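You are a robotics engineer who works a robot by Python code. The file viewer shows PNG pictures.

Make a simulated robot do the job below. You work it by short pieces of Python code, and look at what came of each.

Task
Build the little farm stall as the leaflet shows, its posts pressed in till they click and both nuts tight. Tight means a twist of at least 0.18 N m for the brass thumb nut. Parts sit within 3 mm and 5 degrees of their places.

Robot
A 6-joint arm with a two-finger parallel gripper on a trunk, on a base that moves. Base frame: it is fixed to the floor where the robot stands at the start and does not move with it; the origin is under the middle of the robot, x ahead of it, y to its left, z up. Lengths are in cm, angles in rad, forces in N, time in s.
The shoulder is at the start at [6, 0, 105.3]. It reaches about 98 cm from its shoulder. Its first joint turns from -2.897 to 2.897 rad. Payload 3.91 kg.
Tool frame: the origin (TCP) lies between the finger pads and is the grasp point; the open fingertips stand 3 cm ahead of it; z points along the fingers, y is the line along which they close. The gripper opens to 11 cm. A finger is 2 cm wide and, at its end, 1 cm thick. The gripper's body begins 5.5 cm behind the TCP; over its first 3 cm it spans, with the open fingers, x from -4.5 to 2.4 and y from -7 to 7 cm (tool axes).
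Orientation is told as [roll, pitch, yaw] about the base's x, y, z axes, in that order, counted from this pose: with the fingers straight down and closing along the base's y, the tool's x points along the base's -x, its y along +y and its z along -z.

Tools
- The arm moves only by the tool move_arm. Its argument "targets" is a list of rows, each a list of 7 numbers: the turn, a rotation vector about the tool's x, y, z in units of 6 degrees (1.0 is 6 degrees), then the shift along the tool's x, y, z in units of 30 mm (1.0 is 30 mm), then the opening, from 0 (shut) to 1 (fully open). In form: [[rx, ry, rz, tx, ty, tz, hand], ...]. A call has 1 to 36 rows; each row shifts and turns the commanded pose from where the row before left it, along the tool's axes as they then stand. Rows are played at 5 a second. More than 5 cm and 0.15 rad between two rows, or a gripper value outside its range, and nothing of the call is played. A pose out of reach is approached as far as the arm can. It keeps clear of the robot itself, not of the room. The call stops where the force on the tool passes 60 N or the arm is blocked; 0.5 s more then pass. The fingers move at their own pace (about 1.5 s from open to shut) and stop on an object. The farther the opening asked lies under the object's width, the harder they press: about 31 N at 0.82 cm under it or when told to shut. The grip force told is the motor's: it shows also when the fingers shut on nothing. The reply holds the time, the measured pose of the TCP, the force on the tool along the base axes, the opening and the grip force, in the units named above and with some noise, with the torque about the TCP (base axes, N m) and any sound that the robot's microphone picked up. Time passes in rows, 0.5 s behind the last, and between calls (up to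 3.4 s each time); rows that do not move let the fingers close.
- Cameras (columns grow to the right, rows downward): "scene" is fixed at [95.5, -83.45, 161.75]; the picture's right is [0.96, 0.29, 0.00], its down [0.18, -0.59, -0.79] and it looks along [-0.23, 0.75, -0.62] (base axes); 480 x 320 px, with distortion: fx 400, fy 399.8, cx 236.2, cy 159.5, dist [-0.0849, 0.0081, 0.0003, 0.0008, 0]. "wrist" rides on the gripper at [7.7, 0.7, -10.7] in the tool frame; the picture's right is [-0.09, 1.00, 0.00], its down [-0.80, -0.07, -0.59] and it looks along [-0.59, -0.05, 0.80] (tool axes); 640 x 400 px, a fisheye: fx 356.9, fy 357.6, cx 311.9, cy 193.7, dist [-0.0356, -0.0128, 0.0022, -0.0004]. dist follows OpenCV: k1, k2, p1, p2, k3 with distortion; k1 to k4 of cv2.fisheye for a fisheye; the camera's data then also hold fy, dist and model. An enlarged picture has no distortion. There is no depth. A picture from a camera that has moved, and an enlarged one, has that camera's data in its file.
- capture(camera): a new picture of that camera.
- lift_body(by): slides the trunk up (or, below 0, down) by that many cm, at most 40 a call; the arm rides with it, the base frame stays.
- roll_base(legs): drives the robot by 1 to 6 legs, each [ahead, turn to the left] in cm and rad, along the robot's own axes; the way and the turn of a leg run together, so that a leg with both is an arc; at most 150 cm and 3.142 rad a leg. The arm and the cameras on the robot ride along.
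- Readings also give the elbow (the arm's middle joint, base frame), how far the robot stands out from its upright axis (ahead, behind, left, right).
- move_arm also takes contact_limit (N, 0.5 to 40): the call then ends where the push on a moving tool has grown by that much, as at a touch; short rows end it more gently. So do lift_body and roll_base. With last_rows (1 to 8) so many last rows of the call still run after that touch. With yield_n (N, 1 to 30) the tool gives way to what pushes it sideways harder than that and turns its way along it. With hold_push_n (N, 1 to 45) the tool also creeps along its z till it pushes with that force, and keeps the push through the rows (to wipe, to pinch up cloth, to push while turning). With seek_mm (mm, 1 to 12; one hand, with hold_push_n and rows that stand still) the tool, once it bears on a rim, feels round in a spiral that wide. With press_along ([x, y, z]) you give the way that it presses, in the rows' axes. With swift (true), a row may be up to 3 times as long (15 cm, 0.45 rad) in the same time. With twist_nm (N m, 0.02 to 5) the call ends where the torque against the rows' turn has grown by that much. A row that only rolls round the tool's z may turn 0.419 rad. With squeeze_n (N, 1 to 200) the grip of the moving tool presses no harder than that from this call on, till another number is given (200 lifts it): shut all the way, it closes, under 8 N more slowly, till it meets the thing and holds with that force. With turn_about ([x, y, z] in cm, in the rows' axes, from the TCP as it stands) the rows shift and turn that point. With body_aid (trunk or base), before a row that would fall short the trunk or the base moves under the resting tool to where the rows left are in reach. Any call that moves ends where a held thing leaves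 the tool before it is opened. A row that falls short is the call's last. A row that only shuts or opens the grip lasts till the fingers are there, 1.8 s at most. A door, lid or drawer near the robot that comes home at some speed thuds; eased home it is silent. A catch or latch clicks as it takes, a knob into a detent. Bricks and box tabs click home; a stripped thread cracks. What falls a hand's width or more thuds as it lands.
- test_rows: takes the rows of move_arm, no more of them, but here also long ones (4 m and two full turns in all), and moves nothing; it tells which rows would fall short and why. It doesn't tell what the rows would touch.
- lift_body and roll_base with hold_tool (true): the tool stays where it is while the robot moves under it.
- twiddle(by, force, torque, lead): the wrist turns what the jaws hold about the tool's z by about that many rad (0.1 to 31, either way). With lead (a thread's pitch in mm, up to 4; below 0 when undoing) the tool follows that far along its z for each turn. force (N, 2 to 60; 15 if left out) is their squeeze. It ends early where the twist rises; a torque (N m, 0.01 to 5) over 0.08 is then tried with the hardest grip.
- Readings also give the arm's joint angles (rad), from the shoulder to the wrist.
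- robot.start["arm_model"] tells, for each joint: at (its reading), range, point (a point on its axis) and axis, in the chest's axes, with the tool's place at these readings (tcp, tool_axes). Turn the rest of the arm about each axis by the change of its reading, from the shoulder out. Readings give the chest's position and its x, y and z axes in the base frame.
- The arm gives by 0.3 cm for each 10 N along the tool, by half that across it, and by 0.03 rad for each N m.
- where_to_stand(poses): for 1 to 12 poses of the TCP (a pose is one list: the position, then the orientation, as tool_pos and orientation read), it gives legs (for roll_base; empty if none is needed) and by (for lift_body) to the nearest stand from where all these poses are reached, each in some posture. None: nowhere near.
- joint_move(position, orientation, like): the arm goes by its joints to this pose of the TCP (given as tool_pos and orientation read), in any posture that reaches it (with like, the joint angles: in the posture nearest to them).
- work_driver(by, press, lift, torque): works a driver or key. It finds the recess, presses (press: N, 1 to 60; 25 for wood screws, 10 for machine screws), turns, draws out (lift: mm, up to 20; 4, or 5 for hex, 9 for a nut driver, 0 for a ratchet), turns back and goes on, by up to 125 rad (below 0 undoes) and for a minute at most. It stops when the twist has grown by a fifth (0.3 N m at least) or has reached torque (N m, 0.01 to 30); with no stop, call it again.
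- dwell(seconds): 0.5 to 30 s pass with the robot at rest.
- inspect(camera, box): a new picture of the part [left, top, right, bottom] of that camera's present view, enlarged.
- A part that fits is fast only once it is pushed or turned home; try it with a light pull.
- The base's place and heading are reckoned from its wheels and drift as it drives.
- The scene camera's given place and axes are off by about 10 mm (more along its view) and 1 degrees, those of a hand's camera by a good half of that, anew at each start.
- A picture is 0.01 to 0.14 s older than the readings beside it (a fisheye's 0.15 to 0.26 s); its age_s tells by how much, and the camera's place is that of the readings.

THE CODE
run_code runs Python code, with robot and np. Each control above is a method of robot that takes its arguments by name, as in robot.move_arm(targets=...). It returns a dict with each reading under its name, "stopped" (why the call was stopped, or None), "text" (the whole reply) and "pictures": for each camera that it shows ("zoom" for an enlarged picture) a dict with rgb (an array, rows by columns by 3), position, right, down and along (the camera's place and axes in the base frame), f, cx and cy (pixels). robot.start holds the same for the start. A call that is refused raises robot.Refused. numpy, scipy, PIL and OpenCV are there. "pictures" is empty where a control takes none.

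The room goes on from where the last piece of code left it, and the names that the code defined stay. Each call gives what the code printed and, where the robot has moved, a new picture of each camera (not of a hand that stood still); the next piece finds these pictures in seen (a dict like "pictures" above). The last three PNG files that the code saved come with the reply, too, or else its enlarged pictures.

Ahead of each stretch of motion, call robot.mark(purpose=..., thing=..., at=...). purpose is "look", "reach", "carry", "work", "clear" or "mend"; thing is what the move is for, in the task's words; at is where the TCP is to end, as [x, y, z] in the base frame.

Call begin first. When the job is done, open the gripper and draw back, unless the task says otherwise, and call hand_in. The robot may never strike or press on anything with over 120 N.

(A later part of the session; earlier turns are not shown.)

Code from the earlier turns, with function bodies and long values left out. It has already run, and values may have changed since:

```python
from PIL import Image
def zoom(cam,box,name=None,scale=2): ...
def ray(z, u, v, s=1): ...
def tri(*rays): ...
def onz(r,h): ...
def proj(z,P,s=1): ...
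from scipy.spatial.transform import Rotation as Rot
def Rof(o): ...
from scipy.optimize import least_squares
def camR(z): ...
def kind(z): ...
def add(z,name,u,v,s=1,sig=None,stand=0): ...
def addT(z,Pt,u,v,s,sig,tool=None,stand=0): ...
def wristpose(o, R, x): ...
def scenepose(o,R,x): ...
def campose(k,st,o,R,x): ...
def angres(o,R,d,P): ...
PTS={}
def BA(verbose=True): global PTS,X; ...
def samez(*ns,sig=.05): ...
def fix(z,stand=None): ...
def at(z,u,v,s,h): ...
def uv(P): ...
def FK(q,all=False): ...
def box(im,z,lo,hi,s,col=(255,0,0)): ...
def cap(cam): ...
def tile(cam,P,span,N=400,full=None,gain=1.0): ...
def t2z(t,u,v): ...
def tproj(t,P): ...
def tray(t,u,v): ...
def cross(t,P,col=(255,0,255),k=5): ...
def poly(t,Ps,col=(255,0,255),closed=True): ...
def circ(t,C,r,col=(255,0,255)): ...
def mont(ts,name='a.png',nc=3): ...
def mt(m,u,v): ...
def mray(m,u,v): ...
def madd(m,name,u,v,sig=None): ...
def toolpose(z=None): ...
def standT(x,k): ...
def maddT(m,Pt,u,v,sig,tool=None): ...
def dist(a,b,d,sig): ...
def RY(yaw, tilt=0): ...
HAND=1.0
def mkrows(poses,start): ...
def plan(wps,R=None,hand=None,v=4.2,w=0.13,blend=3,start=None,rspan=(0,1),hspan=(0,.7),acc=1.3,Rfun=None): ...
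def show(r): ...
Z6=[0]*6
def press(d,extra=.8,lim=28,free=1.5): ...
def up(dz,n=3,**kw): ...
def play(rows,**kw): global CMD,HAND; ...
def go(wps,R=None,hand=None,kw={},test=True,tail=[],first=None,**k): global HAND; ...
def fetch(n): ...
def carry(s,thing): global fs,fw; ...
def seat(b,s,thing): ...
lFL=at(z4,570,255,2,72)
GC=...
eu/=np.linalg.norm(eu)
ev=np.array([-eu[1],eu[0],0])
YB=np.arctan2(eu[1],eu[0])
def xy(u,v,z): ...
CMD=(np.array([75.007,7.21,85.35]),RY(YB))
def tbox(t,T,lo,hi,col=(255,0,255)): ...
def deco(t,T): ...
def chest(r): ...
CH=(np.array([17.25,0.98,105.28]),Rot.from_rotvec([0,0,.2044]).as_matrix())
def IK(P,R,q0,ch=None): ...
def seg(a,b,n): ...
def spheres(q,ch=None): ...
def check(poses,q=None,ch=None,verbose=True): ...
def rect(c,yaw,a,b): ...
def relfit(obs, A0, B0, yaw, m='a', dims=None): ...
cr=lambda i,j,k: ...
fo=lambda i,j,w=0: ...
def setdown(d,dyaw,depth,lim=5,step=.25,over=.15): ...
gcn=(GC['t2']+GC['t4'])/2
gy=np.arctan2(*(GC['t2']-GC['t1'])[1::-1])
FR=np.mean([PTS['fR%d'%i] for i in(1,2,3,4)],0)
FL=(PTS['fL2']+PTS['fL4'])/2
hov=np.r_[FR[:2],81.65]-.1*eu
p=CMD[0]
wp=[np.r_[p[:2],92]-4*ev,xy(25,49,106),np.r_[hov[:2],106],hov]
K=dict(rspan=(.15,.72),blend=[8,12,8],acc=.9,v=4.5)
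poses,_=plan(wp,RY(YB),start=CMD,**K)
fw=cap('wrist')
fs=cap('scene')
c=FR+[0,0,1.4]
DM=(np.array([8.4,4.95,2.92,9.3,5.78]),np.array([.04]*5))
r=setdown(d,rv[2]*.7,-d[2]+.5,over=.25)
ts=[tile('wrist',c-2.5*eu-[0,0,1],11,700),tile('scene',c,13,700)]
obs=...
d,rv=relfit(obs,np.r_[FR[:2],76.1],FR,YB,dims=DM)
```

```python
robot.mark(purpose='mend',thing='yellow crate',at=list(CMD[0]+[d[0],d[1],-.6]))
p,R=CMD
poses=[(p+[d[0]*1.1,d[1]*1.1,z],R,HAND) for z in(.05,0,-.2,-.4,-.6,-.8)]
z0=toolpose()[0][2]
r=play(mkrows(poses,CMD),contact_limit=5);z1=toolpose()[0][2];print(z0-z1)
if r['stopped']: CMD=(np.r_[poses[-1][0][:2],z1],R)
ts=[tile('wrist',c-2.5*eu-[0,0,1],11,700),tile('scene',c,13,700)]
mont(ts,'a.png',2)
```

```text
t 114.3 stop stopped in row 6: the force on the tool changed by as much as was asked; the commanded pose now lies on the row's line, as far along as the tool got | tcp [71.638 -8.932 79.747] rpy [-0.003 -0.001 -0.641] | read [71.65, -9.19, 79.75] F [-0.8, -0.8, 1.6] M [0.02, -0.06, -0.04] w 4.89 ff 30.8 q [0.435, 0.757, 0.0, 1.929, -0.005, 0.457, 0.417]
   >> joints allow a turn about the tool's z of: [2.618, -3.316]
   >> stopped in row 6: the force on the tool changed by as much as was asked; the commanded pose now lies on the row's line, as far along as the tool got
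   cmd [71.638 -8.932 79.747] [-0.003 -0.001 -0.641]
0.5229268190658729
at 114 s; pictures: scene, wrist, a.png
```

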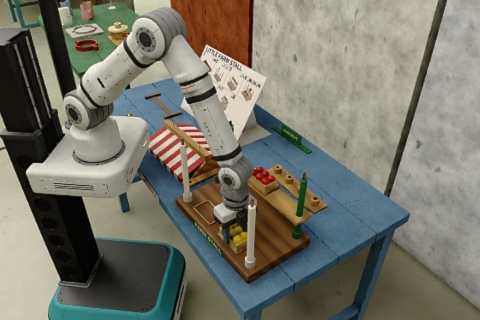

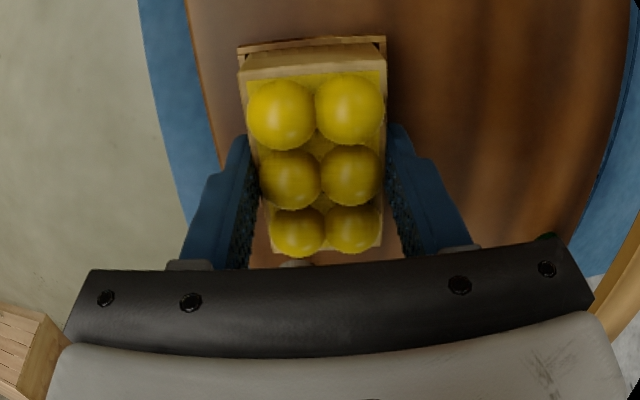

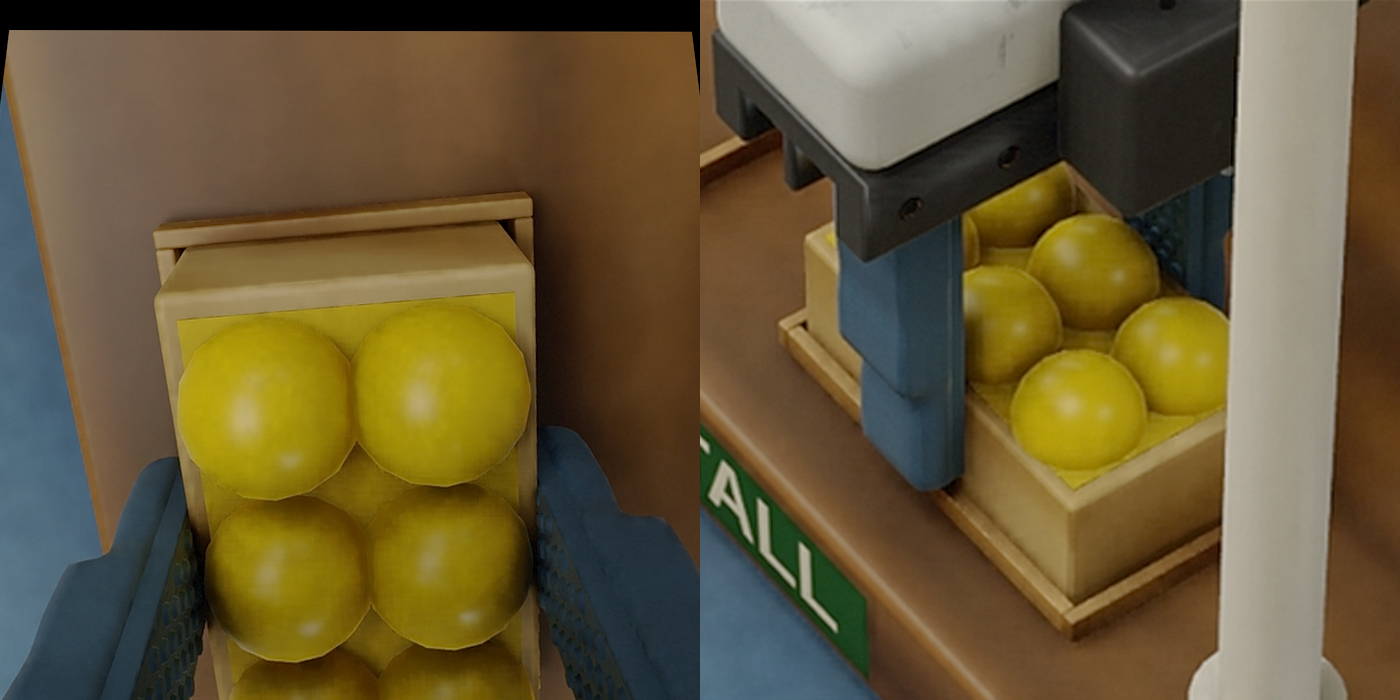

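```python
def after(ch,legs):
    c,C=ch;c=c.copy();h=np.arctan2(C[1,0],C[0,0])
    for d,t in legs:
        for k in range(50):
            h+=t/100;c[:2]+=d/50*np.array([np.cos(h),np.sin(h)]);h+=t/100
    return c,Rot.from_rotvec([0,0,h]).as_matrix()
print(gcn,gy)
for legs in ([[9,1.6]],[[10,1.6]],[[10,1.9]],[[11,1.9]],[[0,1.4],[8,0]],[[0,1.55],[9,0]]):
    ch=after(CH,legs);sh=ch[0]+ch[1]@[6,0,0]
    print(legs,'centre',uv(ch[0]),'shoulder',uv(sh),'chest corners',[uv(ch[0]+ch[1]@[17,y,0])[:2] for y in(-14,14)],'col',uv(ch[0]+ch[1]@[-6,-10,0])[:2])
    for th in (.25,.35):
        Rg=RY(gy,th);g=np.r_[gcn[:2],74.1]-Rg[:,2]*2.1
        check([(g+[0,0,z],Rg,.7) for z in(30,20,10,5,0)],np.array([.3,1,0,1,0,1.1,1.8]),ch)
```

```text
[30.609 86.698 74.7  ] -0.3309325485102442
[[9, 1.6]] centre [ 12.695  19.112 105.28 ] shoulder [  8.102  22.973 105.28 ] chest corners [array([ 8.693, 40.768]), array([-9.327, 19.337])] col [23.723 22.904]
5 ikerr 0.36 {'wL': (28.5, 'upper', 0), 'wR': (59.3, 'upper', 0), 'gL': (36.2, 'upper', 4), 'gR': (64.1, 'upper', 4), 'leaf': (2.2, 'fore', 4)} 
  qmin [ 0.302  1.207  0.    -0.293 -0.253  1.631  1.764] qmax [ 0.302  1.804  0.     0.196 -0.242  1.876  1.827]
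5 ikerr 0.64 {'wL': (28.5, 'upper', 0), 'wR': (59.3, 'upper', 0), 'gL': (36.4, 'upper', 4), 'gR': (64.1, 'upper', 4), 'leaf': (3.8, 'fore', 4)} 
  qmin [ 0.274  1.216  0.    -0.226 -0.35   1.612  1.775] qmax [ 0.274  1.767  0.     0.196 -0.335  1.859  1.864]
[[10, 1.6]] centre [ 12.63   20.006 105.28 ] shoulder [  8.038  23.868 105.28 ] chest corners [array([ 8.628, 41.662]), array([-9.391, 20.231])] col [23.658 23.799]
5 ikerr 0.0 {'wL': (28.3, 'upper', 4), 'wR': (59.2, 'upper', 0), 'gL': (36.2, 'upper', 4), 'gR': (63.8, 'upper', 0), 'leaf': (4.0, 'fore', 4)} 
  qmin [ 0.296  1.097  0.     0.36  -0.263  1.16   1.811] qmax [ 0.296  1.356  0.     0.763 -0.243  1.719  1.955]
5 ikerr 0.1 {'wL': (28.3, 'upper', 4), 'wR': (59.2, 'upper', 0), 'gL': (36.2, 'upper', 4), 'gR': (63.8, 'upper', 0), 'leaf': (5.4, 'fore', 4)} 
  qmin [ 0.268  1.135  0.     0.196 -0.354  1.237  1.796] qmax [ 0.268  1.4    0.     0.705 -0.335  1.818  2.006]
[[10, 1.9]] centre [ 11.39   19.415 105.28 ] shoulder [  5.862  21.747 105.28 ] chest corners [array([ 1.167, 38.921]), array([-9.715, 13.122])] col [20.805 26.297]
5 ikerr 0.26 {'wL': (31.0, 'upper', 4), 'wR': (61.7, 'upper', 0), 'gL': (38.4, 'upper', 3), 'gR': (66.6, 'upper', 0), 'leaf': (2.6, 'fore', 4)} 
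  qmin [ 0.636  1.206  0.    -0.307 -0.255  1.63   1.728] qmax [ 0.636  1.811  0.     0.196 -0.244  1.876  1.792]
5 ikerr 0.5 {'wL': (31.0, 'upper', 4), 'wR': (61.7, 'upper', 0), 'gL': (38.7, 'upper', 4), 'gR': (66.6, 'upper', 0), 'leaf': (4.2, 'fore', 4)} 
  qmin [ 0.608  1.216  0.    -0.251 -0.354  1.616  1.737] qmax [ 0.608  1.782  0.     0.196 -0.338  1.863  1.827]
[[11, 1.9]] centre [ 11.202  20.25  105.28 ] shoulder [  5.673  22.582 105.28 ] chest corners [array([ 0.979, 39.757]), array([-9.903, 13.958])] col [20.616 27.133]
5 ikerr 0.0 {'wL': (30.9, 'upper', 4), 'wR': (61.8, 'upper', 4), 'gL': (38.7, 'upper', 4), 'gR': (66.5, 'upper', 4), 'leaf': (4.4, 'fore', 4)} 
  qmin [ 0.632  1.089  0.     0.404 -0.268  1.143  1.781] qmax [ 0.632  1.348  0.     0.778 -0.245  1.689  1.924]
5 ikerr 0.0 {'wL': (30.9, 'upper', 4), 'wR': (61.8, 'upper', 4), 'gL': (38.8, 'upper', 4), 'gR': (66.5, 'upper', 4), 'leaf': (5.9, 'fore', 4)} 
  qmin [ 0.604  1.121  0.     0.29  -0.362  1.212  1.778] qmax [ 0.604  1.387  0.     0.729 -0.34   1.765  1.979]
[[0, 1.4], [8, 0]] centre [  8.294  17.324 105.28 ] shoulder [  4.56   22.021 105.28 ] chest corners [array([ 8.674, 39.344]), array([-13.244,  21.92 ])] col [19.856 18.85 ]
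5 ikerr 0.0 {'wL': (32.1, 'upper', 4), 'wR': (63.0, 'upper', 4), 'gL': (39.8, 'upper', 4), 'gR': (67.7, 'upper', 0), 'leaf': (4.5, 'fore', 4)} 
  qmin [ 0.149  1.085  0.     0.421 -0.27   1.135  1.767] qmax [ 0.149  1.345  0.     0.785 -0.245  1.676  1.909]
5 ikerr 0.0 {'wL': (32.1, 'upper', 4), 'wR': (63.0, 'upper', 4), 'gL': (39.9, 'upper', 4), 'gR': (67.7, 'upper', 0), 'leaf': (6.1, 'fore', 4)} 
  qmin [ 0.121  1.115  0.     0.337 -0.365  1.2    1.771] qmax [ 0.121  1.381  0.     0.74  -0.342  1.736  1.967]
[[0, 1.55], [9, 0]] centre [  6.682  17.191 105.28 ] shoulder [  2.288  21.277 105.28 ] chest corners [array([ 3.767, 39.02 ]), array([-15.301,  18.516])] col [17.886 20.428]
5 ikerr 0.0 {'wL': (34.4, 'upper', 0), 'wR': (65.3, 'upper', 0), 'gL': (41.9, 'upper', 4), 'gR': (70.1, 'upper', 4), 'leaf': (4.9, 'fore', 4)} 
  qmin [ 0.331  1.054  0.     0.506 -0.276  1.106  1.746] qmax [ 0.331  1.325  0.     0.824 -0.246  1.627  1.886]
5 ikerr 0.0 {'wL': (34.4, 'upper', 0), 'wR': (65.3, 'upper', 0), 'gL': (42.1, 'upper', 4), 'gR': (70.1, 'upper', 4), 'leaf': (6.5, 'fing', 1)} 
  qmin [ 0.302  1.083  0.     0.464 -0.374  1.164  1.763] qmax [ 0.302  1.356  0.     0.788 -0.343  1.665  1.95 ]
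at 114 s; pictures: none, as the robot has not moved
```

```python
p=CMD[0]
robot.mark(purpose='clear',thing='yellow crate',at=[p[0],p[1],107])
play([Z6+[0.68]])
r=go([[p[0],p[1],107]],None,.72,acc=1.1,v=4.2)
fs=cap('scene')
ts=[tile('scene',FR+[0,0,1],13,600,fs)]
fw=cap('wrist')
robot.mark(purpose='reach',thing='green crate',at=[30.1,86.9,76.2])
r=robot.roll_base(legs=[[0,1.45],[10,0]]);STAND=2;show(r);print(r['robot x, y, heading'],r['chest position'],r['chest axes'])
fw=cap('wrist');fs=cap('scene');T=toolpose(fw)
t=tile('scene',T[0]+T[1]@[0,0,1],14,600,fs)
for sy in (-1,1):
    for sx in(-1,1): cross(t,T[0]+T[1]@[sx,sy*3.95,3])
ts.append(t)
mont(ts,'a.png')
```

```text
t 115.3 stop None | tcp [71.656 -8.923 79.726] rpy [-0.003 -0.    -0.641] | read [71.66, -9.18, 79.73] F [1.0, -0.2, -0.5] M [-0.03, -0.02, -0.01] w 7.5 ff 0.0 q [0.435, 0.759, 0.0, 1.929, -0.005, 0.456, 0.417]
   >> mean force: [-0.22, -0.17, 0.18]
   >> joints allow a turn about the tool's z of: [2.618, -3.316]
   cmd [71.713 -9.098 79.747] [ 0.     0.    -0.643]
t 117.7 stop None | tcp [ 71.676  -8.974 107.092] rpy [-0.003 -0.001 -0.641] | read [71.77, -9.12, 106.84] F [-0.3, 0.0, -0.6] M [0.02, -0.03, -0.01] w 7.79 ff 0.1 q [0.435, 0.311, 0.0, 1.772, -0.003, 1.059, 0.415]
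   >> joints allow a turn about the tool's z of: [2.618, -3.316]
   cmd [ 71.713  -9.098 107.   ] [ 0.     0.    -0.643]
t 123.2 stop None | tcp [ 35.468  64.131 107.063] rpy [-0.002 -0.     0.81 ] | read [35.39, 64.1, 106.89] F [-0.1, 1.3, 0.1] M [-0.02, 0.0, -0.02] w 7.79 ff 0.0 q [0.433, 0.311, 0.0, 1.772, -0.003, 1.059, 0.415]
[19.28, 11.14, 1.655] [18.96, 11.21, 105.19] [[-0.0862, 0.9963, -0.0004], [-0.9963, -0.0862, 0.0], [-0.0001, 0.0004, 1.0]]
at 123 s; pictures: scene, wrist, a.png
```

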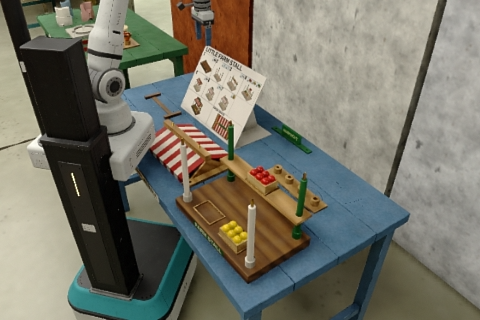

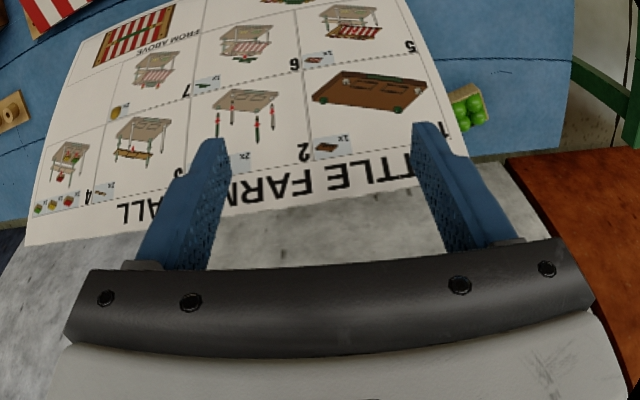

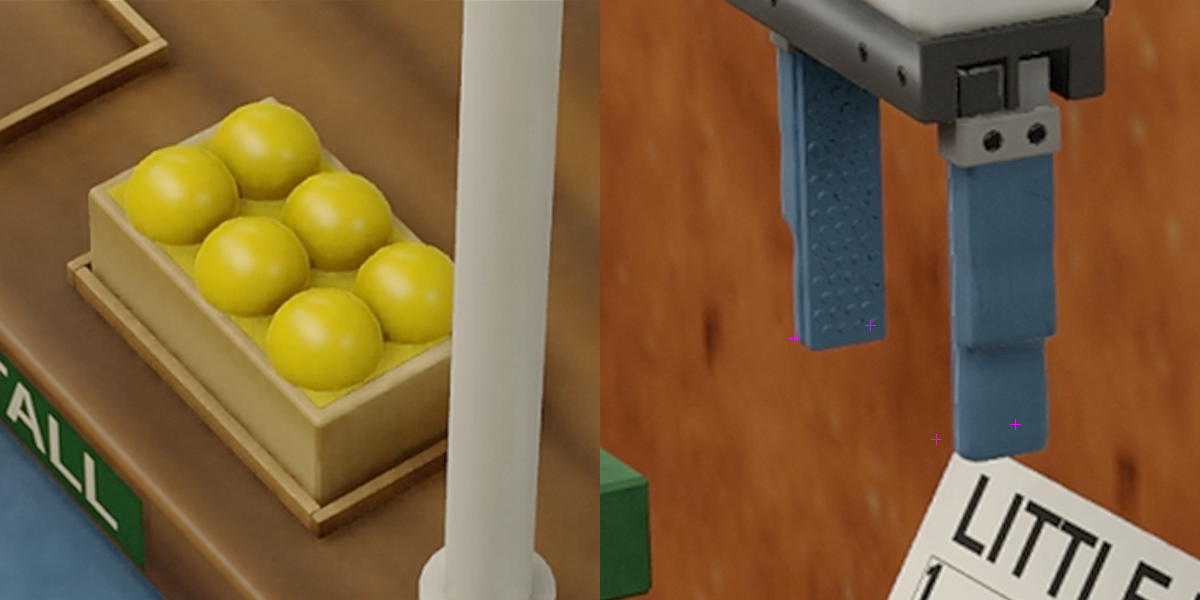

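```python
CH=(np.array([19.0,11.2,105.28]),Rot.from_rotvec([0,0,1.657]).as_matrix())
CMD=(T[0]+[.1,0,-.06],RY(.809))
for nm,b in (('a.png',[30,30,200,220]),('b.png',[200,0,400,80])):
    z=zoom('wrist',b);Image.fromarray(z['rgb'][::-1,::-1]).resize((1100,1100),Image.LANCZOS).save(nm)
t=tile('wrist',gcn,16,700,fw);poly(t,rect(gcn,gy,8.4,5))
t2=tile('wrist',[32.4,76.3,98.4],10,700,fw);poly(t2,[lFL,[32.4,76.3,98.4],[40,70.3,98.4]],closed=False)
mont([t,t2],'c.png')
```

```text
at 123 s; pictures: a.png, b.png, c.png
```

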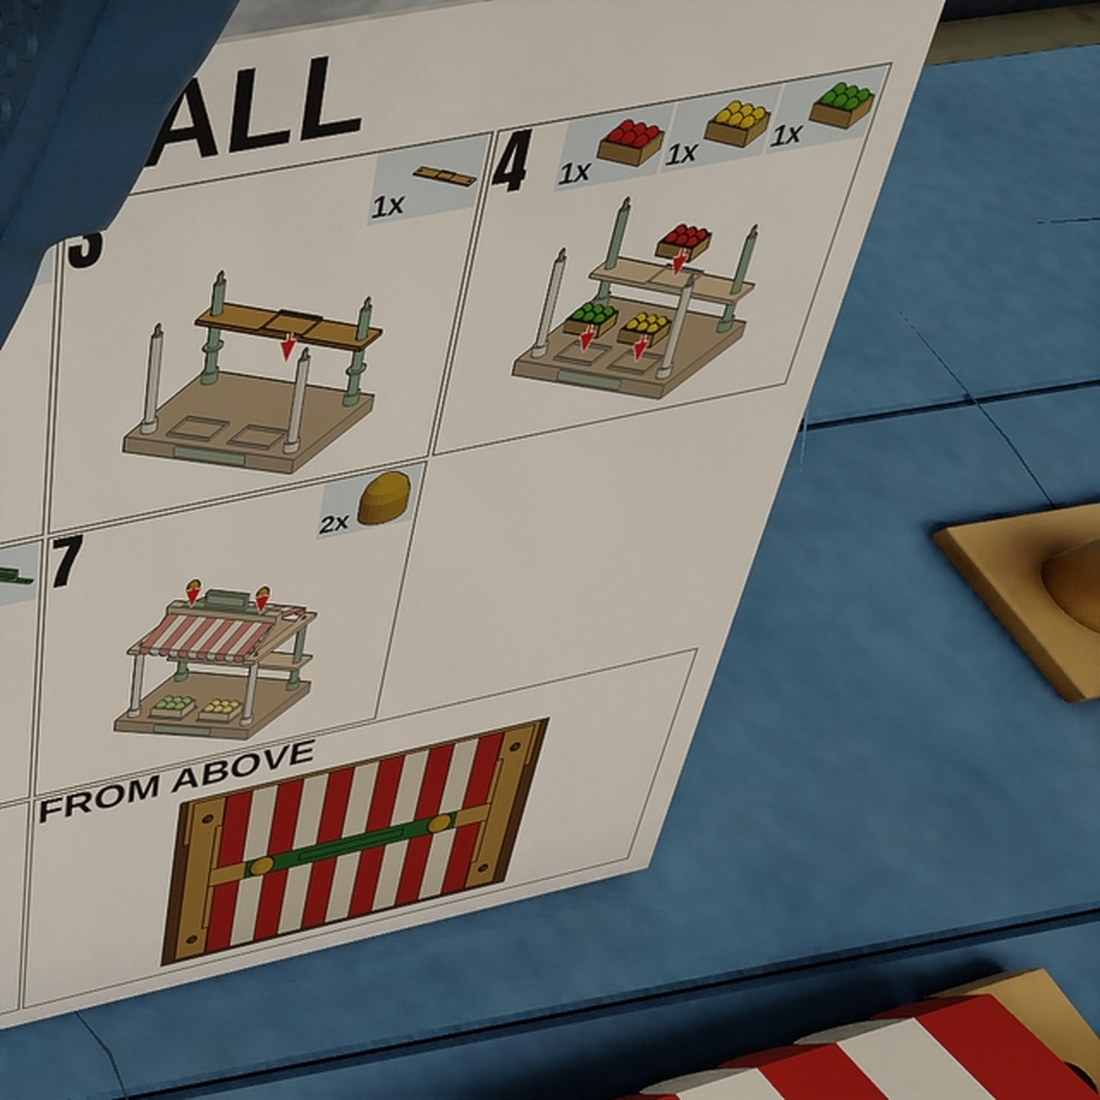

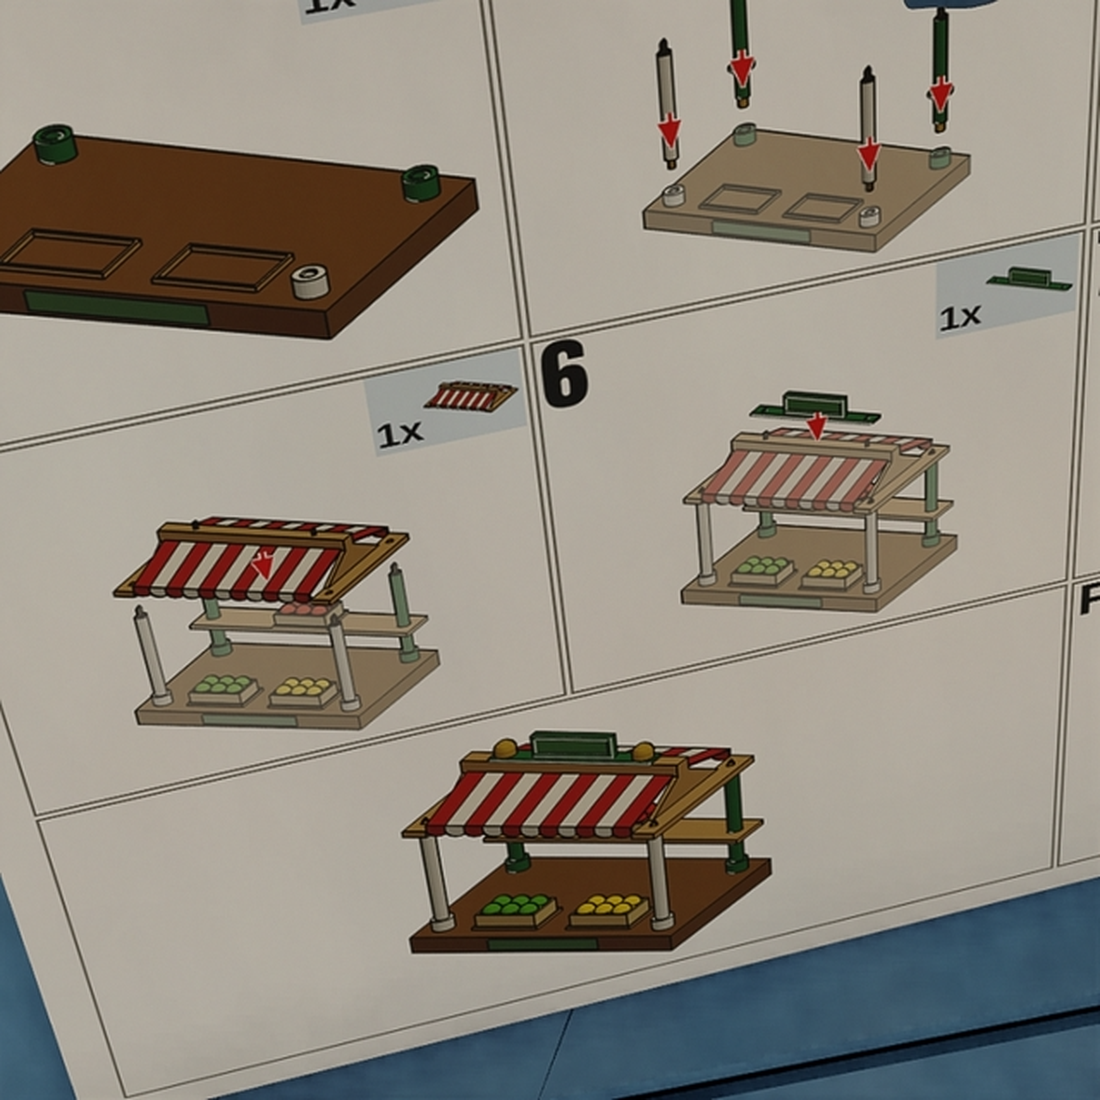

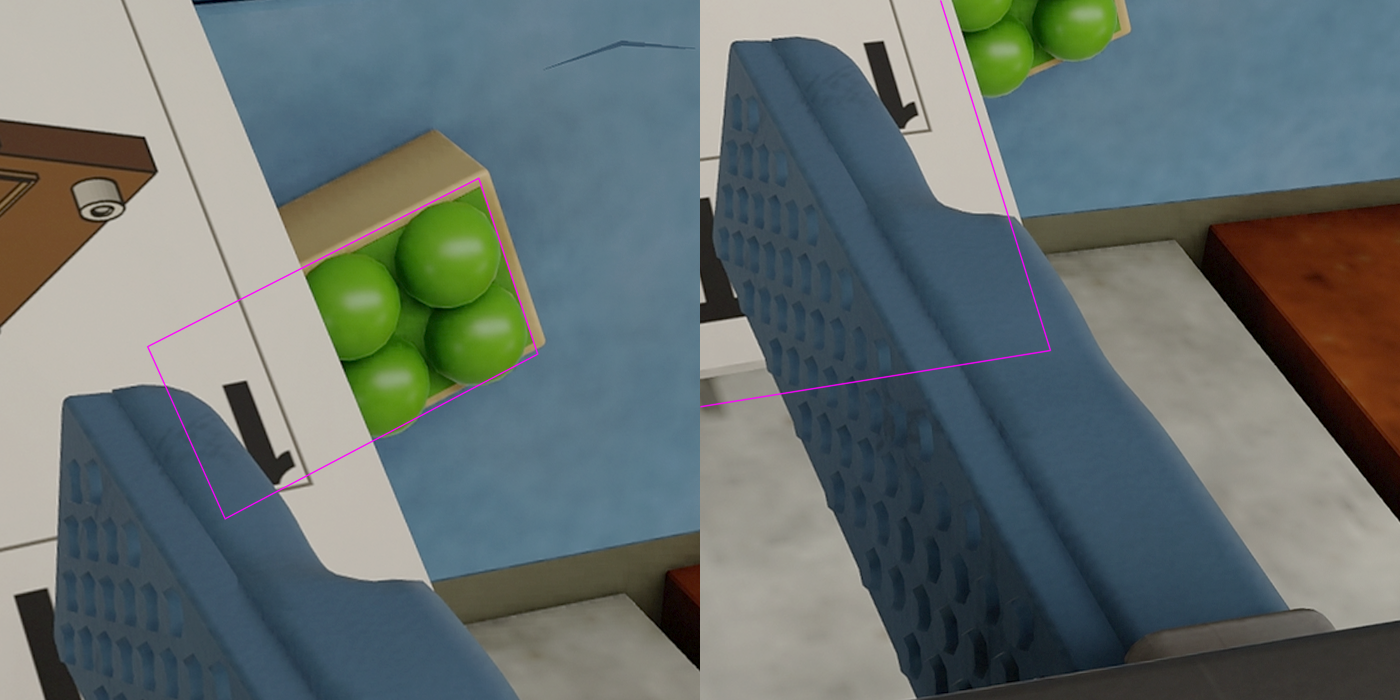

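```python
dl=(onz(mray('c',487,168),74.7)-GC['t1']+onz(mray('c',547,345),74.7)-GC['t4'])/2;print(dl)
g2=gcn+dl;TG=.25;Rg=RY(gy,TG)
gg=np.r_[g2[:2],74.15]-Rg[:,2]*2.1+[.15,.1,0];print(gg)
wp=[gg-Rg[:,2]*30.5+[0,-4,0],gg-Rg[:,2]*14,gg]
K=dict(rspan=(0,.6),blend=[6,6],acc=1.0,v=4)
poses,_=plan(wp,Rg,.74,start=CMD,**K);check(poses)
go(wp,Rg,.74,test='only',**K)
```

```text
[-0.285 -0.014  0.   ]
[29.982 86.953 76.185]
19 ikerr 0.0 {'wL': (31.3, 'upper', 18), 'wR': (62.5, 'upper', 18), 'gL': (38.4, 'upper', 17), 'gR': (66.6, 'upper', 0), 'leaf': (4.9, 'fore', 18)} 
  qmin [ 0.104  0.318  0.     0.917 -0.282  1.041  0.448] qmax [ 0.424  1.256  0.     1.759 -0.005  1.349  1.961]
19 every row is in reach
at 123 s; pictures: scene, wrist
```

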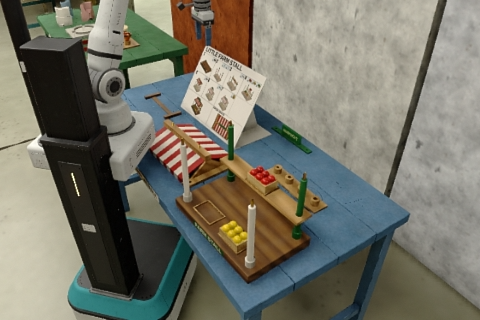

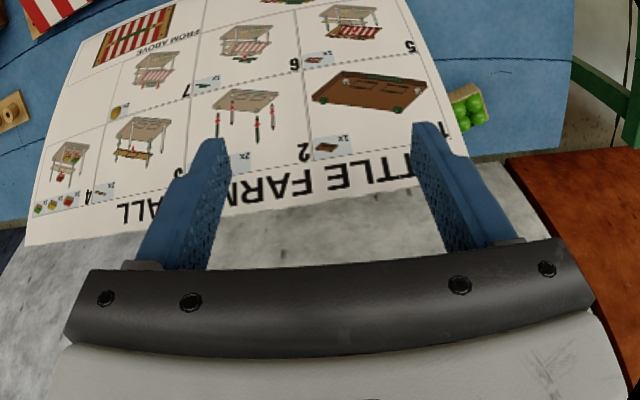

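```python
W=[uv(at(fw,u,v,1,0)) for u,v in((505,160),(636,147),(499,162),(20,230))];print(W)
assert min(w[1] for w in W[:3])>101
r=go(wp,Rg,.74,**K)
fw=cap('wrist');T=toolpose(fw)
ts=[tile('wrist',g2,14,600,fw)];poly(ts[0],rect(g2,gy,8.4,5));mont(ts,'a.png')
```

```text
[array([-78.782, 150.903,   0.   ]), array([-176.853,  157.466,    0.   ]), array([-75.722, 151.406,   0.   ]), array([190.884, 140.095,   0.   ])]
t 127.5 stop None | tcp [29.969 86.903 76.102] rpy [-0.003 -0.254 -0.329] | read [30.01, 86.83, 75.95] F [1.0, 0.4, 0.1] M [0.01, 0.02, -0.01] w 8.12 ff 0.1 q [0.18, 1.257, 0.0, 0.925, -0.284, 1.04, 1.96]
   >> joints allow a turn about the tool's z of: [1.047, -4.887]
   cmd [29.982 86.953 76.185] [-0.    -0.25  -0.331]
at 127 s; pictures: scene, wrist, a.png
```

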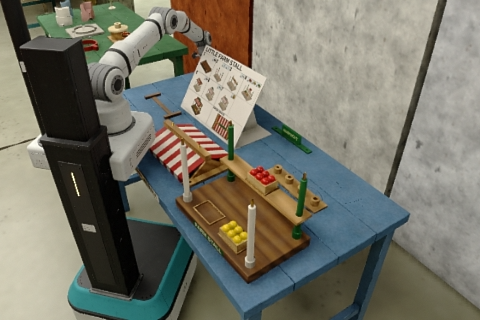

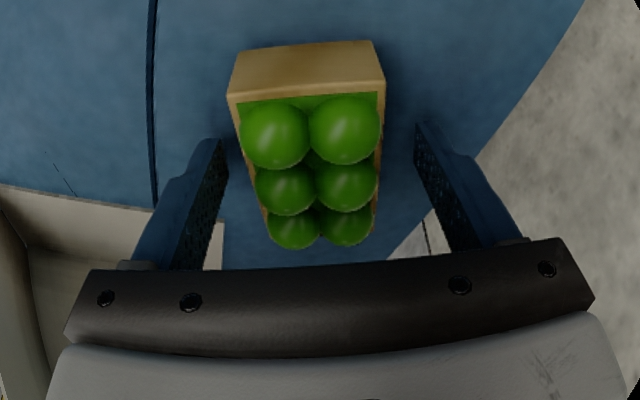

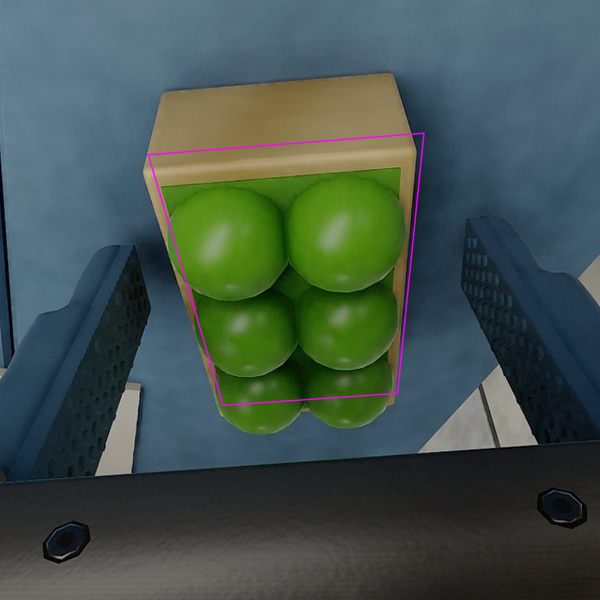

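```python
def pnp(obs,P0,yaw,m='a'):
    rs=[mray(m,u,v) for _,u,v in obs]
    def f(x):
        R=Rot.from_rotvec([0,0,yaw+x[3]])
        return np.concatenate([np.cross(x[:3]+R.apply(l)-o,d) for (l,_,_),(o,d) in zip(obs,rs)])
    s=least_squares(f,np.r_[P0,0]);print('pnp',s.x,np.abs(s.fun).max());return s.x
D=DM[0]
x=pnp([(cr(-1,-1,0)(D),161,91),(cr(-1,1,0)(D),394,72),(cr(-1,-1,1)(D),143,172),(cr(-1,1,1)(D),417,150),(cr(1,1,1)(D),394,404)],np.r_[g2[:2],71.8],gy)
offg=Rot.from_rotvec([0,0,-gy]).apply(T[0]-x[:3]);print(offg);offg[1]=0
r=play([Z6+[0]])
assert 4.5<r['grip_width']<5.3
YP=YB+np.pi
hov=np.r_[FL[:2],77.6]+Rot.from_rotvec([0,0,YP]).apply(offg)
robot.mark(purpose='carry',thing='green crate',at=list(hov-[0,0,2]))
sp=lambda f,a,b:np.clip((f-a)/(b-a),0,1)
wp=[gg-Rg[:,2]*17+[0,-3,0],xy(-28,66,104),xy(12,58,107),xy(40,43,107),np.r_[hov[:2],106]+1*eu,hov]
K=dict(rspan=(.08,.76),blend=[7,10,15,6,6],acc=.9,v=4.6,w=.14,Rfun=lambda a:RY(gy+(YP-gy)*a,TG))
poses,_=plan(wp,None,start=CMD,**K);check(poses+[(hov-[0,0,2],RY(YP,TG),0)])
go(wp,None,test='only',**K)
```

```text
pnp [30.441 86.528 72.06   0.004] 0.014031677611069604
[-0.569  0.201  4.042]
t 128.7 stop None | tcp [29.888 86.95  76.032] rpy [-0.005 -0.254 -0.33 ] | read [29.94, 86.89, 76.02] F [0.5, -0.5, 1.6] M [-0.05, 0.01, -0.01] w 4.9 ff 30.8 q [0.18, 1.26, 0.0, 0.918, -0.284, 1.045, 1.96]
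   >> mean force: [-0.08, -0.21, 0.28]
   >> joints allow a turn about the tool's z of: [1.047, -4.887]
   cmd [29.982 86.953 76.185] [-0.    -0.25  -0.331]
37 ikerr 0.0 {'wL': (5.5, 'fing', 26), 'wR': (8.2, 'cam', 31), 'gL': (5.3, 'fing', 25), 'gR': (16.3, 'cam', 31), 'leaf': (5.2, 'fore', 0)} 
  qmin [ 0.014 -0.155  0.     0.933 -0.305  0.662 -2.997] qmax [2.089 1.243 0.    2.364 0.309 1.264 1.968]
36 every row is in reach
at 129 s; pictures: scene, wrist
```

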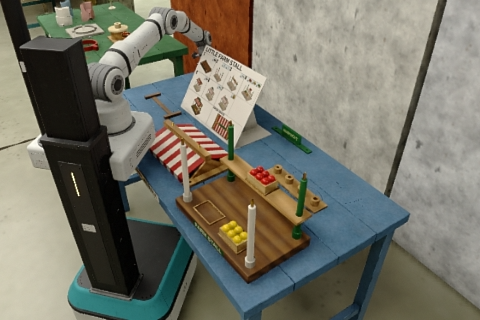

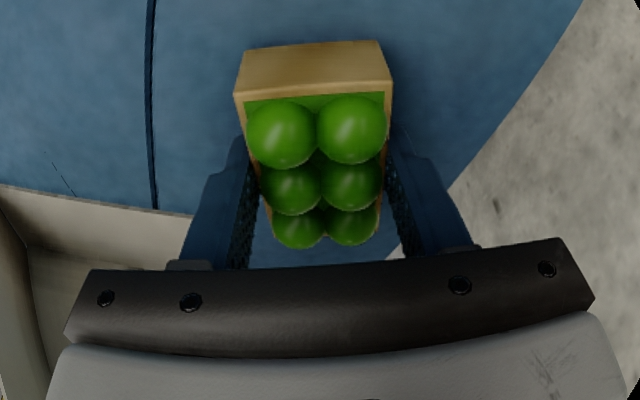

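```python
Y1=gy+1.0
wp=[gg-Rg[:,2]*17+[0,-3,0],xy(-29,70,105)]
K=dict(rspan=(.25,1),blend=[7],acc=1.0,v=4.4,w=.14,Rfun=lambda a:RY(gy+(Y1-gy)*a,TG))
poses,_=plan(wp,None,start=CMD,**K);check(poses)
r=go(wp,None,**K)
Ta=toolpose()
r=robot.roll_base(legs=[[-10.5,0]]);STAND=3;show(r);print(r['robot x, y, heading'],r['chest position'],r['chest axes'])
fw=cap('wrist');fs=cap('scene');T=toolpose(fw)
t=tile('scene',T[0]+T[1]@[0,0,2],14,600,fs)
CMD=(CMD[0]+T[0]-Ta[0],T[1]@Ta[1].T@CMD[1])
poly(t,rect(T[0]-Rot.from_rotvec([0,0,Y1]).apply(offg)+[0,0,2.92],Y1,8.4,4.95))
mont([t],'a.png')
```

```text
14 ikerr 0.0 {'wL': (31.3, 'upper', 13), 'wR': (62.5, 'upper', 13), 'gL': (38.4, 'upper', 0), 'gR': (66.6, 'upper', 0), 'leaf': (5.1, 'fore', 0)} 
  qmin [ 0.01   0.414  0.     0.932 -0.293  0.913  1.126] qmax [ 0.178  1.245  0.     1.69  -0.262  1.099  1.967]
t 131.9 stop None | tcp [ 18.404  73.433 104.852] rpy [-0.    -0.25   0.671] | read [18.21, 73.32, 104.66] F [0.6, 0.4, -0.3] M [0.01, 0.02, -0.03] w 4.9 ff 30.8 q [0.007, 0.415, 0.0, 1.693, -0.264, 0.911, 1.127]
   >> joints allow a turn about the tool's z of: [1.745, -4.014]
   cmd [ 18.4    73.501 105.   ] [ 0.    -0.25   0.669]
t 133.3 stop None | tcp [ 19.233  62.87  104.798] rpy [-0.002 -0.252  0.668] | read [19.27, 62.92, 104.81] F [0.1, 0.5, -1.2] M [0.03, 0.01, -0.02] w 4.9 ff 30.5 q [0.007, 0.415, 0.0, 1.693, -0.264, 0.911, 1.129]
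[19.92, 1.06, 1.656] [19.94, 0.61, 105.22] [[-0.0858, 0.9963, 0.0002], [-0.9963, -0.0858, 0.0], [0.0, -0.0003, 1.0]]
at 133 s; pictures: scene, wrist, a.png
```

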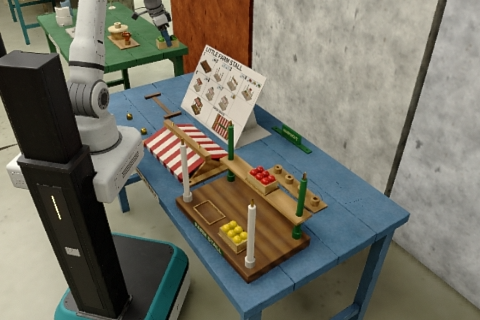

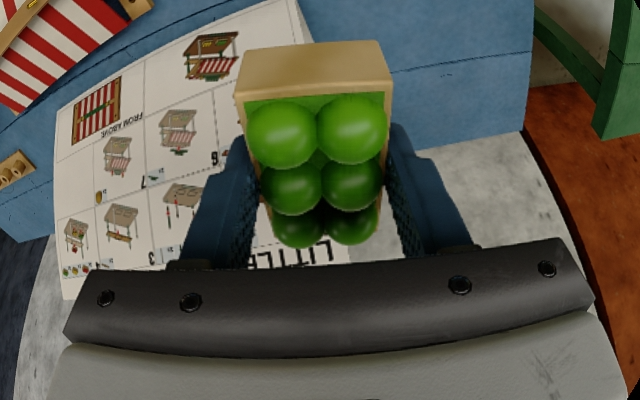

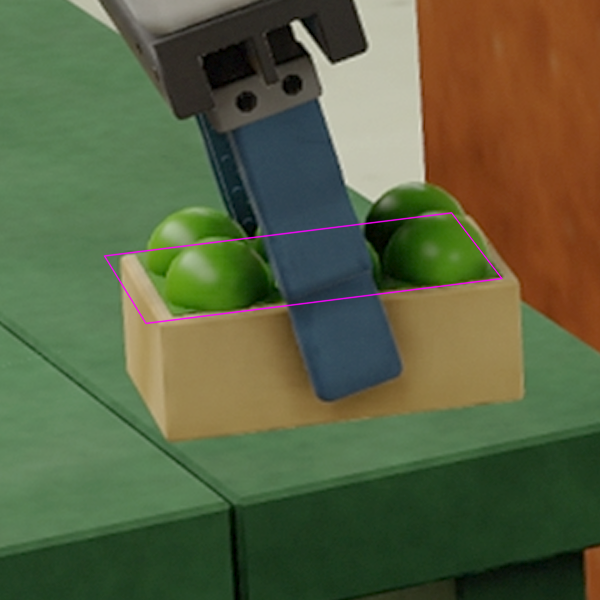

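```python
CH=(np.array([19.92,0.7,105.28]),Rot.from_rotvec([0,0,1.657]).as_matrix())
hov=np.r_[FL[:2],77.3]+Rot.from_rotvec([0,0,YP]).apply(offg)
wp=[xy(15,53,107),xy(40,43,106.5),np.r_[hov[:2],105.5]+1*eu,hov]
Rc=CMD[1]@RY(Y1,TG).T;rvv=Rot.from_matrix(Rc).as_rotvec()
K=dict(rspan=(0,.72),blend=[15,6,6],acc=.9,v=4.4,w=.14,Rfun=lambda a:Rot.from_rotvec(rvv*(1-a)).as_matrix()@RY(Y1+(YP-Y1)*a,TG))
poses,_=plan(wp,None,start=CMD,**K);q=check(poses+[(hov-[0,0,2],RY(YP,TG),0)])
assert q[6]>-2.92
r=go(wp,None,**K)
fw=cap('wrist');fs=cap('scene');T=toolpose(fw)
c=FL+[0,0,1.4]
ts=[tile('wrist',c+2.5*eu,11,700,fw),tile('scene',c,13,700,fs)]
mont(ts,'a.png',2)
```

```text
29 ikerr 0.0 {'wL': (5.1, 'fing', 17), 'wR': (8.1, 'cam', 23), 'gL': (4.7, 'fing', 16), 'gR': (16.3, 'cam', 23), 'leaf': (16.7, 'fing', 0)} 
  qmin [ 0.015 -0.085  0.     1.711 -0.264  0.619 -2.886] qmax [1.896 0.745 0.    2.291 0.311 1.192 1.112]
t 139.3 stop None | tcp [61.581 -1.101 81.168] rpy [ 0.002 -0.248  2.503] | read [61.65, -1.25, 81.3] F [0.3, -0.7, -2.1] M [0.01, 0.03, -0.03] w 4.9 ff 30.8 q [1.887, 0.705, 0.0, 2.012, 0.157, 0.656, -2.871]
   >> joints allow a turn about the tool's z of: [5.76, 0.0]
   cmd [61.228 -1.231 81.342] [-0.    -0.25   2.504]
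at 139 s; pictures: scene, wrist, a.png
```

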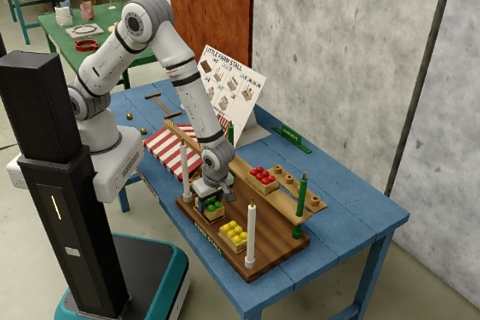

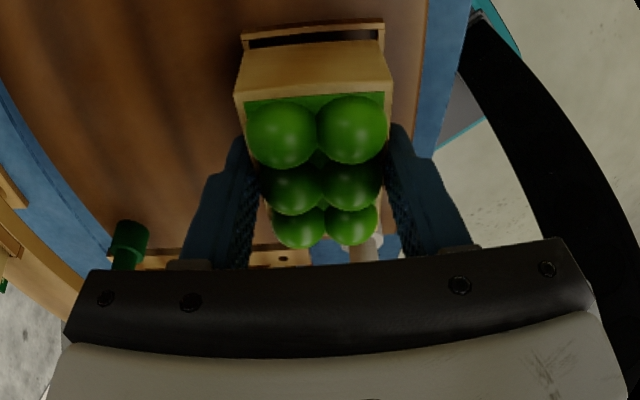

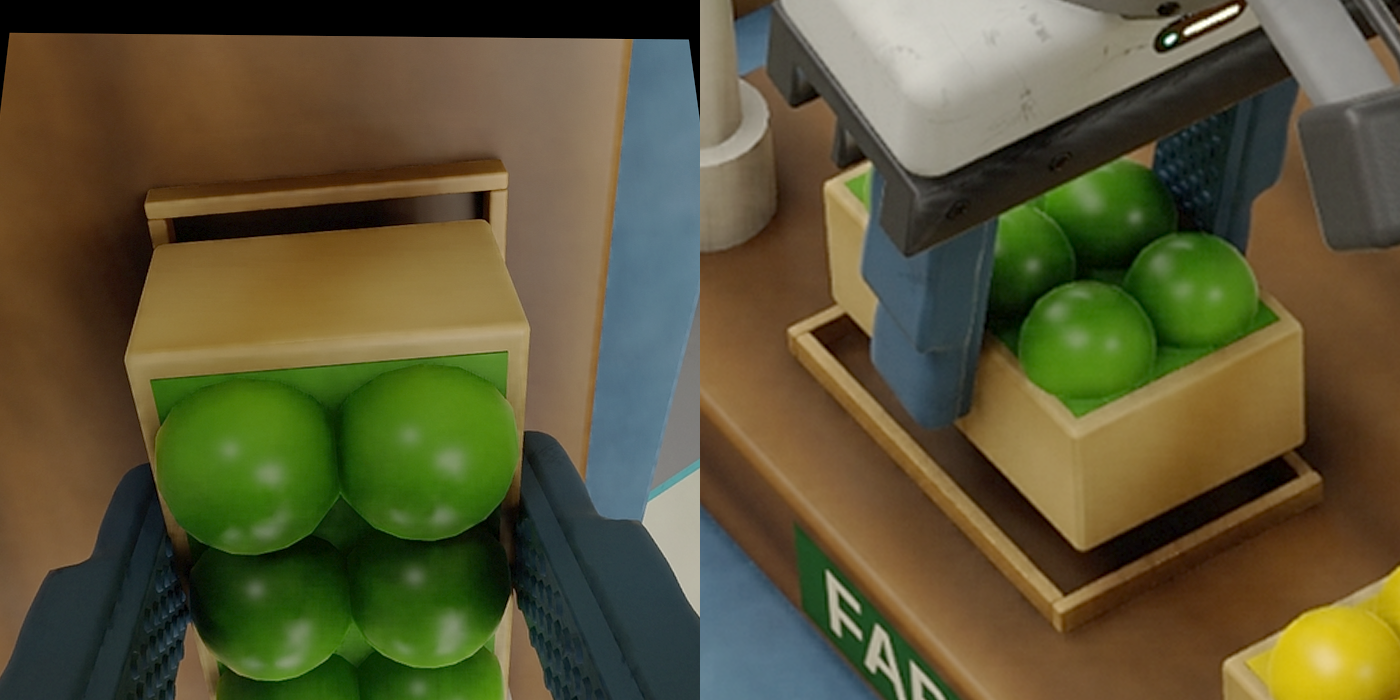

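```python
obs=[('B',fo(1,1),145,203),('B',fo(1,-1),508,172),('B',fo(1,1,.3),167,218),('B',fo(1,-1,.3),490,191),
('A',cr(1,1,0),156,246),('A',cr(1,-1,0),487,218),('A',cr(1,1,1),123,360),('A',cr(1,-1,1),531,326),
('A',cr(-1,-1,0),833,295),('A',cr(1,-1,0),1082,553),('A',cr(1,1,0),1307,441),('A',cr(-1,-1,1),822,186),('A',cr(1,-1,1),1076,433),('A',cr(1,1,1),1304,322),
('B',fo(-1,-1),786,329),('B',fo(1,-1),1060,616),('B',fo(1,1),1324,478)]
d,rv=relfit(obs,np.r_[FL[:2],77.3],FL,YB,dims=DM)
assert np.hypot(*d[:2])<.9 and abs(rv[2])<.03
def nudge(d,dyaw=0,n=3,**kw):
    p,R=CMD;R2=Rot.from_rotvec([0,0,dyaw] if np.ndim(dyaw)==0 else dyaw).as_matrix()@R
    return play(mkrows([(p+[d[0]*min(1,f*1.5),d[1]*min(1,f*1.5),d[2]*f],R2,HAND) for f in np.arange(1,n+1)/n],CMD),**kw)
r=nudge(d+[0,0,.3],rv[2]*.7)
ts=[tile('wrist',c+2.5*eu-[0,0,1],11,700),tile('scene',c,13,700)]
mont(ts,'a.png',2)
```

```text
res [0.02 0.04 0.03 0.02 0.03 0.01 0.03 0.03 0.06 0.03 0.05 0.07 0.03 0.02 0.03 0.05 0.05]
A [61.09  -0.945 77.163] [-0.007 -0.008  0.   ] B [60.733 -0.889 76.063] [0.001 0.003 0.002] cam [ 0.026 -0.156  0.073 -0.     0.005 -0.   ] dims [8.399 4.957 2.913 9.345 5.806]
move [-0.357  0.055 -1.1  ] local [-0.32  -0.169 -1.1  ] turn [0.009 0.01  0.002] sd [0.028 0.044 0.057 0.007 0.007 0.005]
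t 140.3 stop None | tcp [61.135 -1.046 80.352] rpy [ 0.001 -0.25   2.502] | read [61.07, -0.99, 80.34] F [0.0, 0.4, 0.0] M [0.0, 0.02, 0.0] w 4.9 ff 30.4 q [1.887, 0.719, 0.0, 2.025, 0.162, 0.634, -2.876]
   >> joints allow a turn about the tool's z of: [5.76, 0.0]
   cmd [60.871 -1.175 80.543] [-0.    -0.25   2.505]
at 140 s; pictures: scene, wrist, a.png
```

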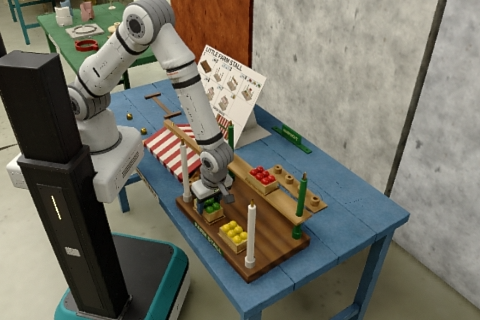

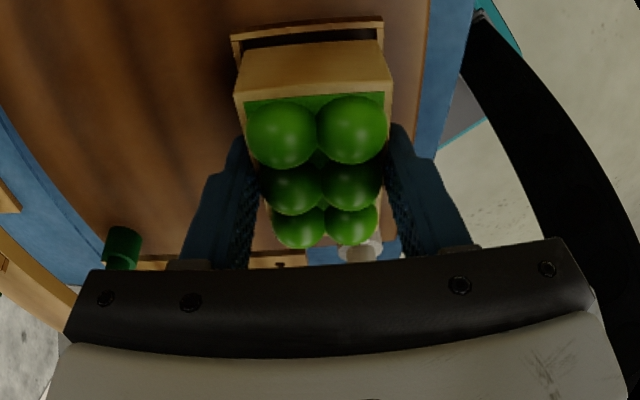

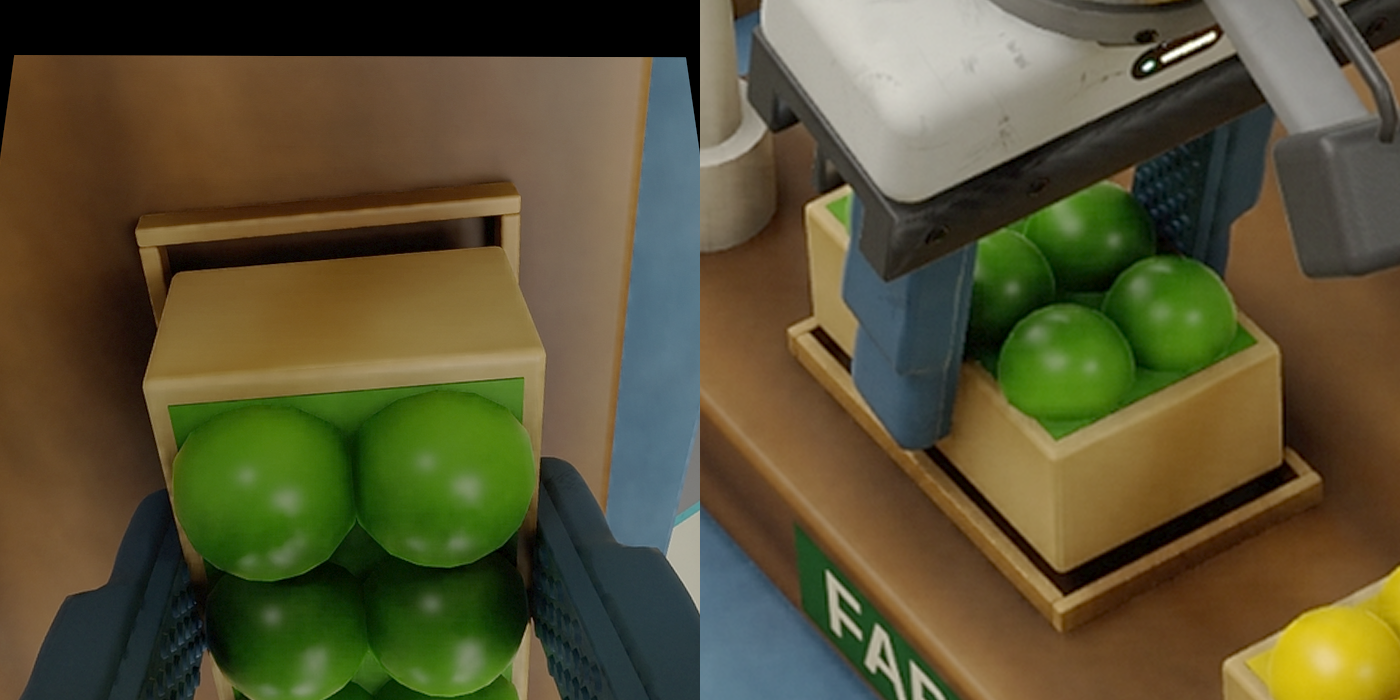

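```python
obs=[('B',fo(1,1),135,230),('B',fo(1,-1),521,195),('B',fo(1,1,.3),158,246),('B',fo(1,-1,.3),501,215),
('A',cr(1,1,0),175,272),('A',cr(1,-1,0),503,245),('A',cr(1,1,1),142,386),('A',cr(1,-1,1),547,352),
('A',cr(-1,-1,0),813,315),('A',cr(1,-1,0),1060,575),('A',cr(1,1,0),1285,464),('A',cr(-1,-1,1),803,207),('A',cr(1,-1,1),1054,456),('A',cr(1,1,1),1282,346),
('B',fo(-1,-1),786,329),('B',fo(1,-1),1060,616),('B',fo(1,1),1324,478)]
d,rv=relfit(obs,np.r_[FL[:2],76.4],FL,YB,dims=DM)
assert np.hypot(*d[:2])<.3
r=setdown(d*.8,0,-d[2]+.5,step=.2,over=.2)
ts=[tile('wrist',c+2.5*eu-[0,0,1],11,700),tile('scene',c,13,700)]
mont(ts,'a.png',2)
```

```text
res [0.02 0.02 0.02 0.02 0.03 0.01 0.03 0.02 0.07 0.03 0.05 0.06 0.03 0.02 0.03 0.05 0.04]
A [60.62  -0.888 76.422] [-0.009 -0.003 -0.002] B [60.74  -0.899 76.081] [0.001 0.003 0.003] cam [-0.006 -0.148  0.115 -0.001  0.004 -0.001] dims [8.414 4.954 2.919 9.342 5.82 ]
move [ 0.12  -0.011 -0.341] local [ 0.103  0.063 -0.341] turn [0.011 0.006 0.005] sd [0.028 0.043 0.057 0.007 0.007 0.005]
t 142.3 stop stopped in row 6: the force on the tool changed by as much as was asked; the commanded pose now lies on the row's line, as far along as the tool got | tcp [61.296 -1.118 79.64 ] rpy [-0.003 -0.255  2.504] | read [61.1, -1.15, 79.53] F [0.3, -1.2, 1.0] M [0.05, 0.0, -0.01] w 4.9 ff 30.5 q [1.89, 0.74, 0.0, 2.016, 0.173, 0.627, -2.89]
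   >> joints allow a turn about the tool's z of: [5.76, 0.0]
   >> stopped in row 6: the force on the tool changed by as much as was asked; the commanded pose now lies on the row's line, as far along as the tool got
   cmd [61.296 -1.118 79.64 ] [-0.003 -0.255  2.504]
sank 0.7121157150425859 of 0.8411814123579515
at 142 s; pictures: scene, wrist, a.png
```

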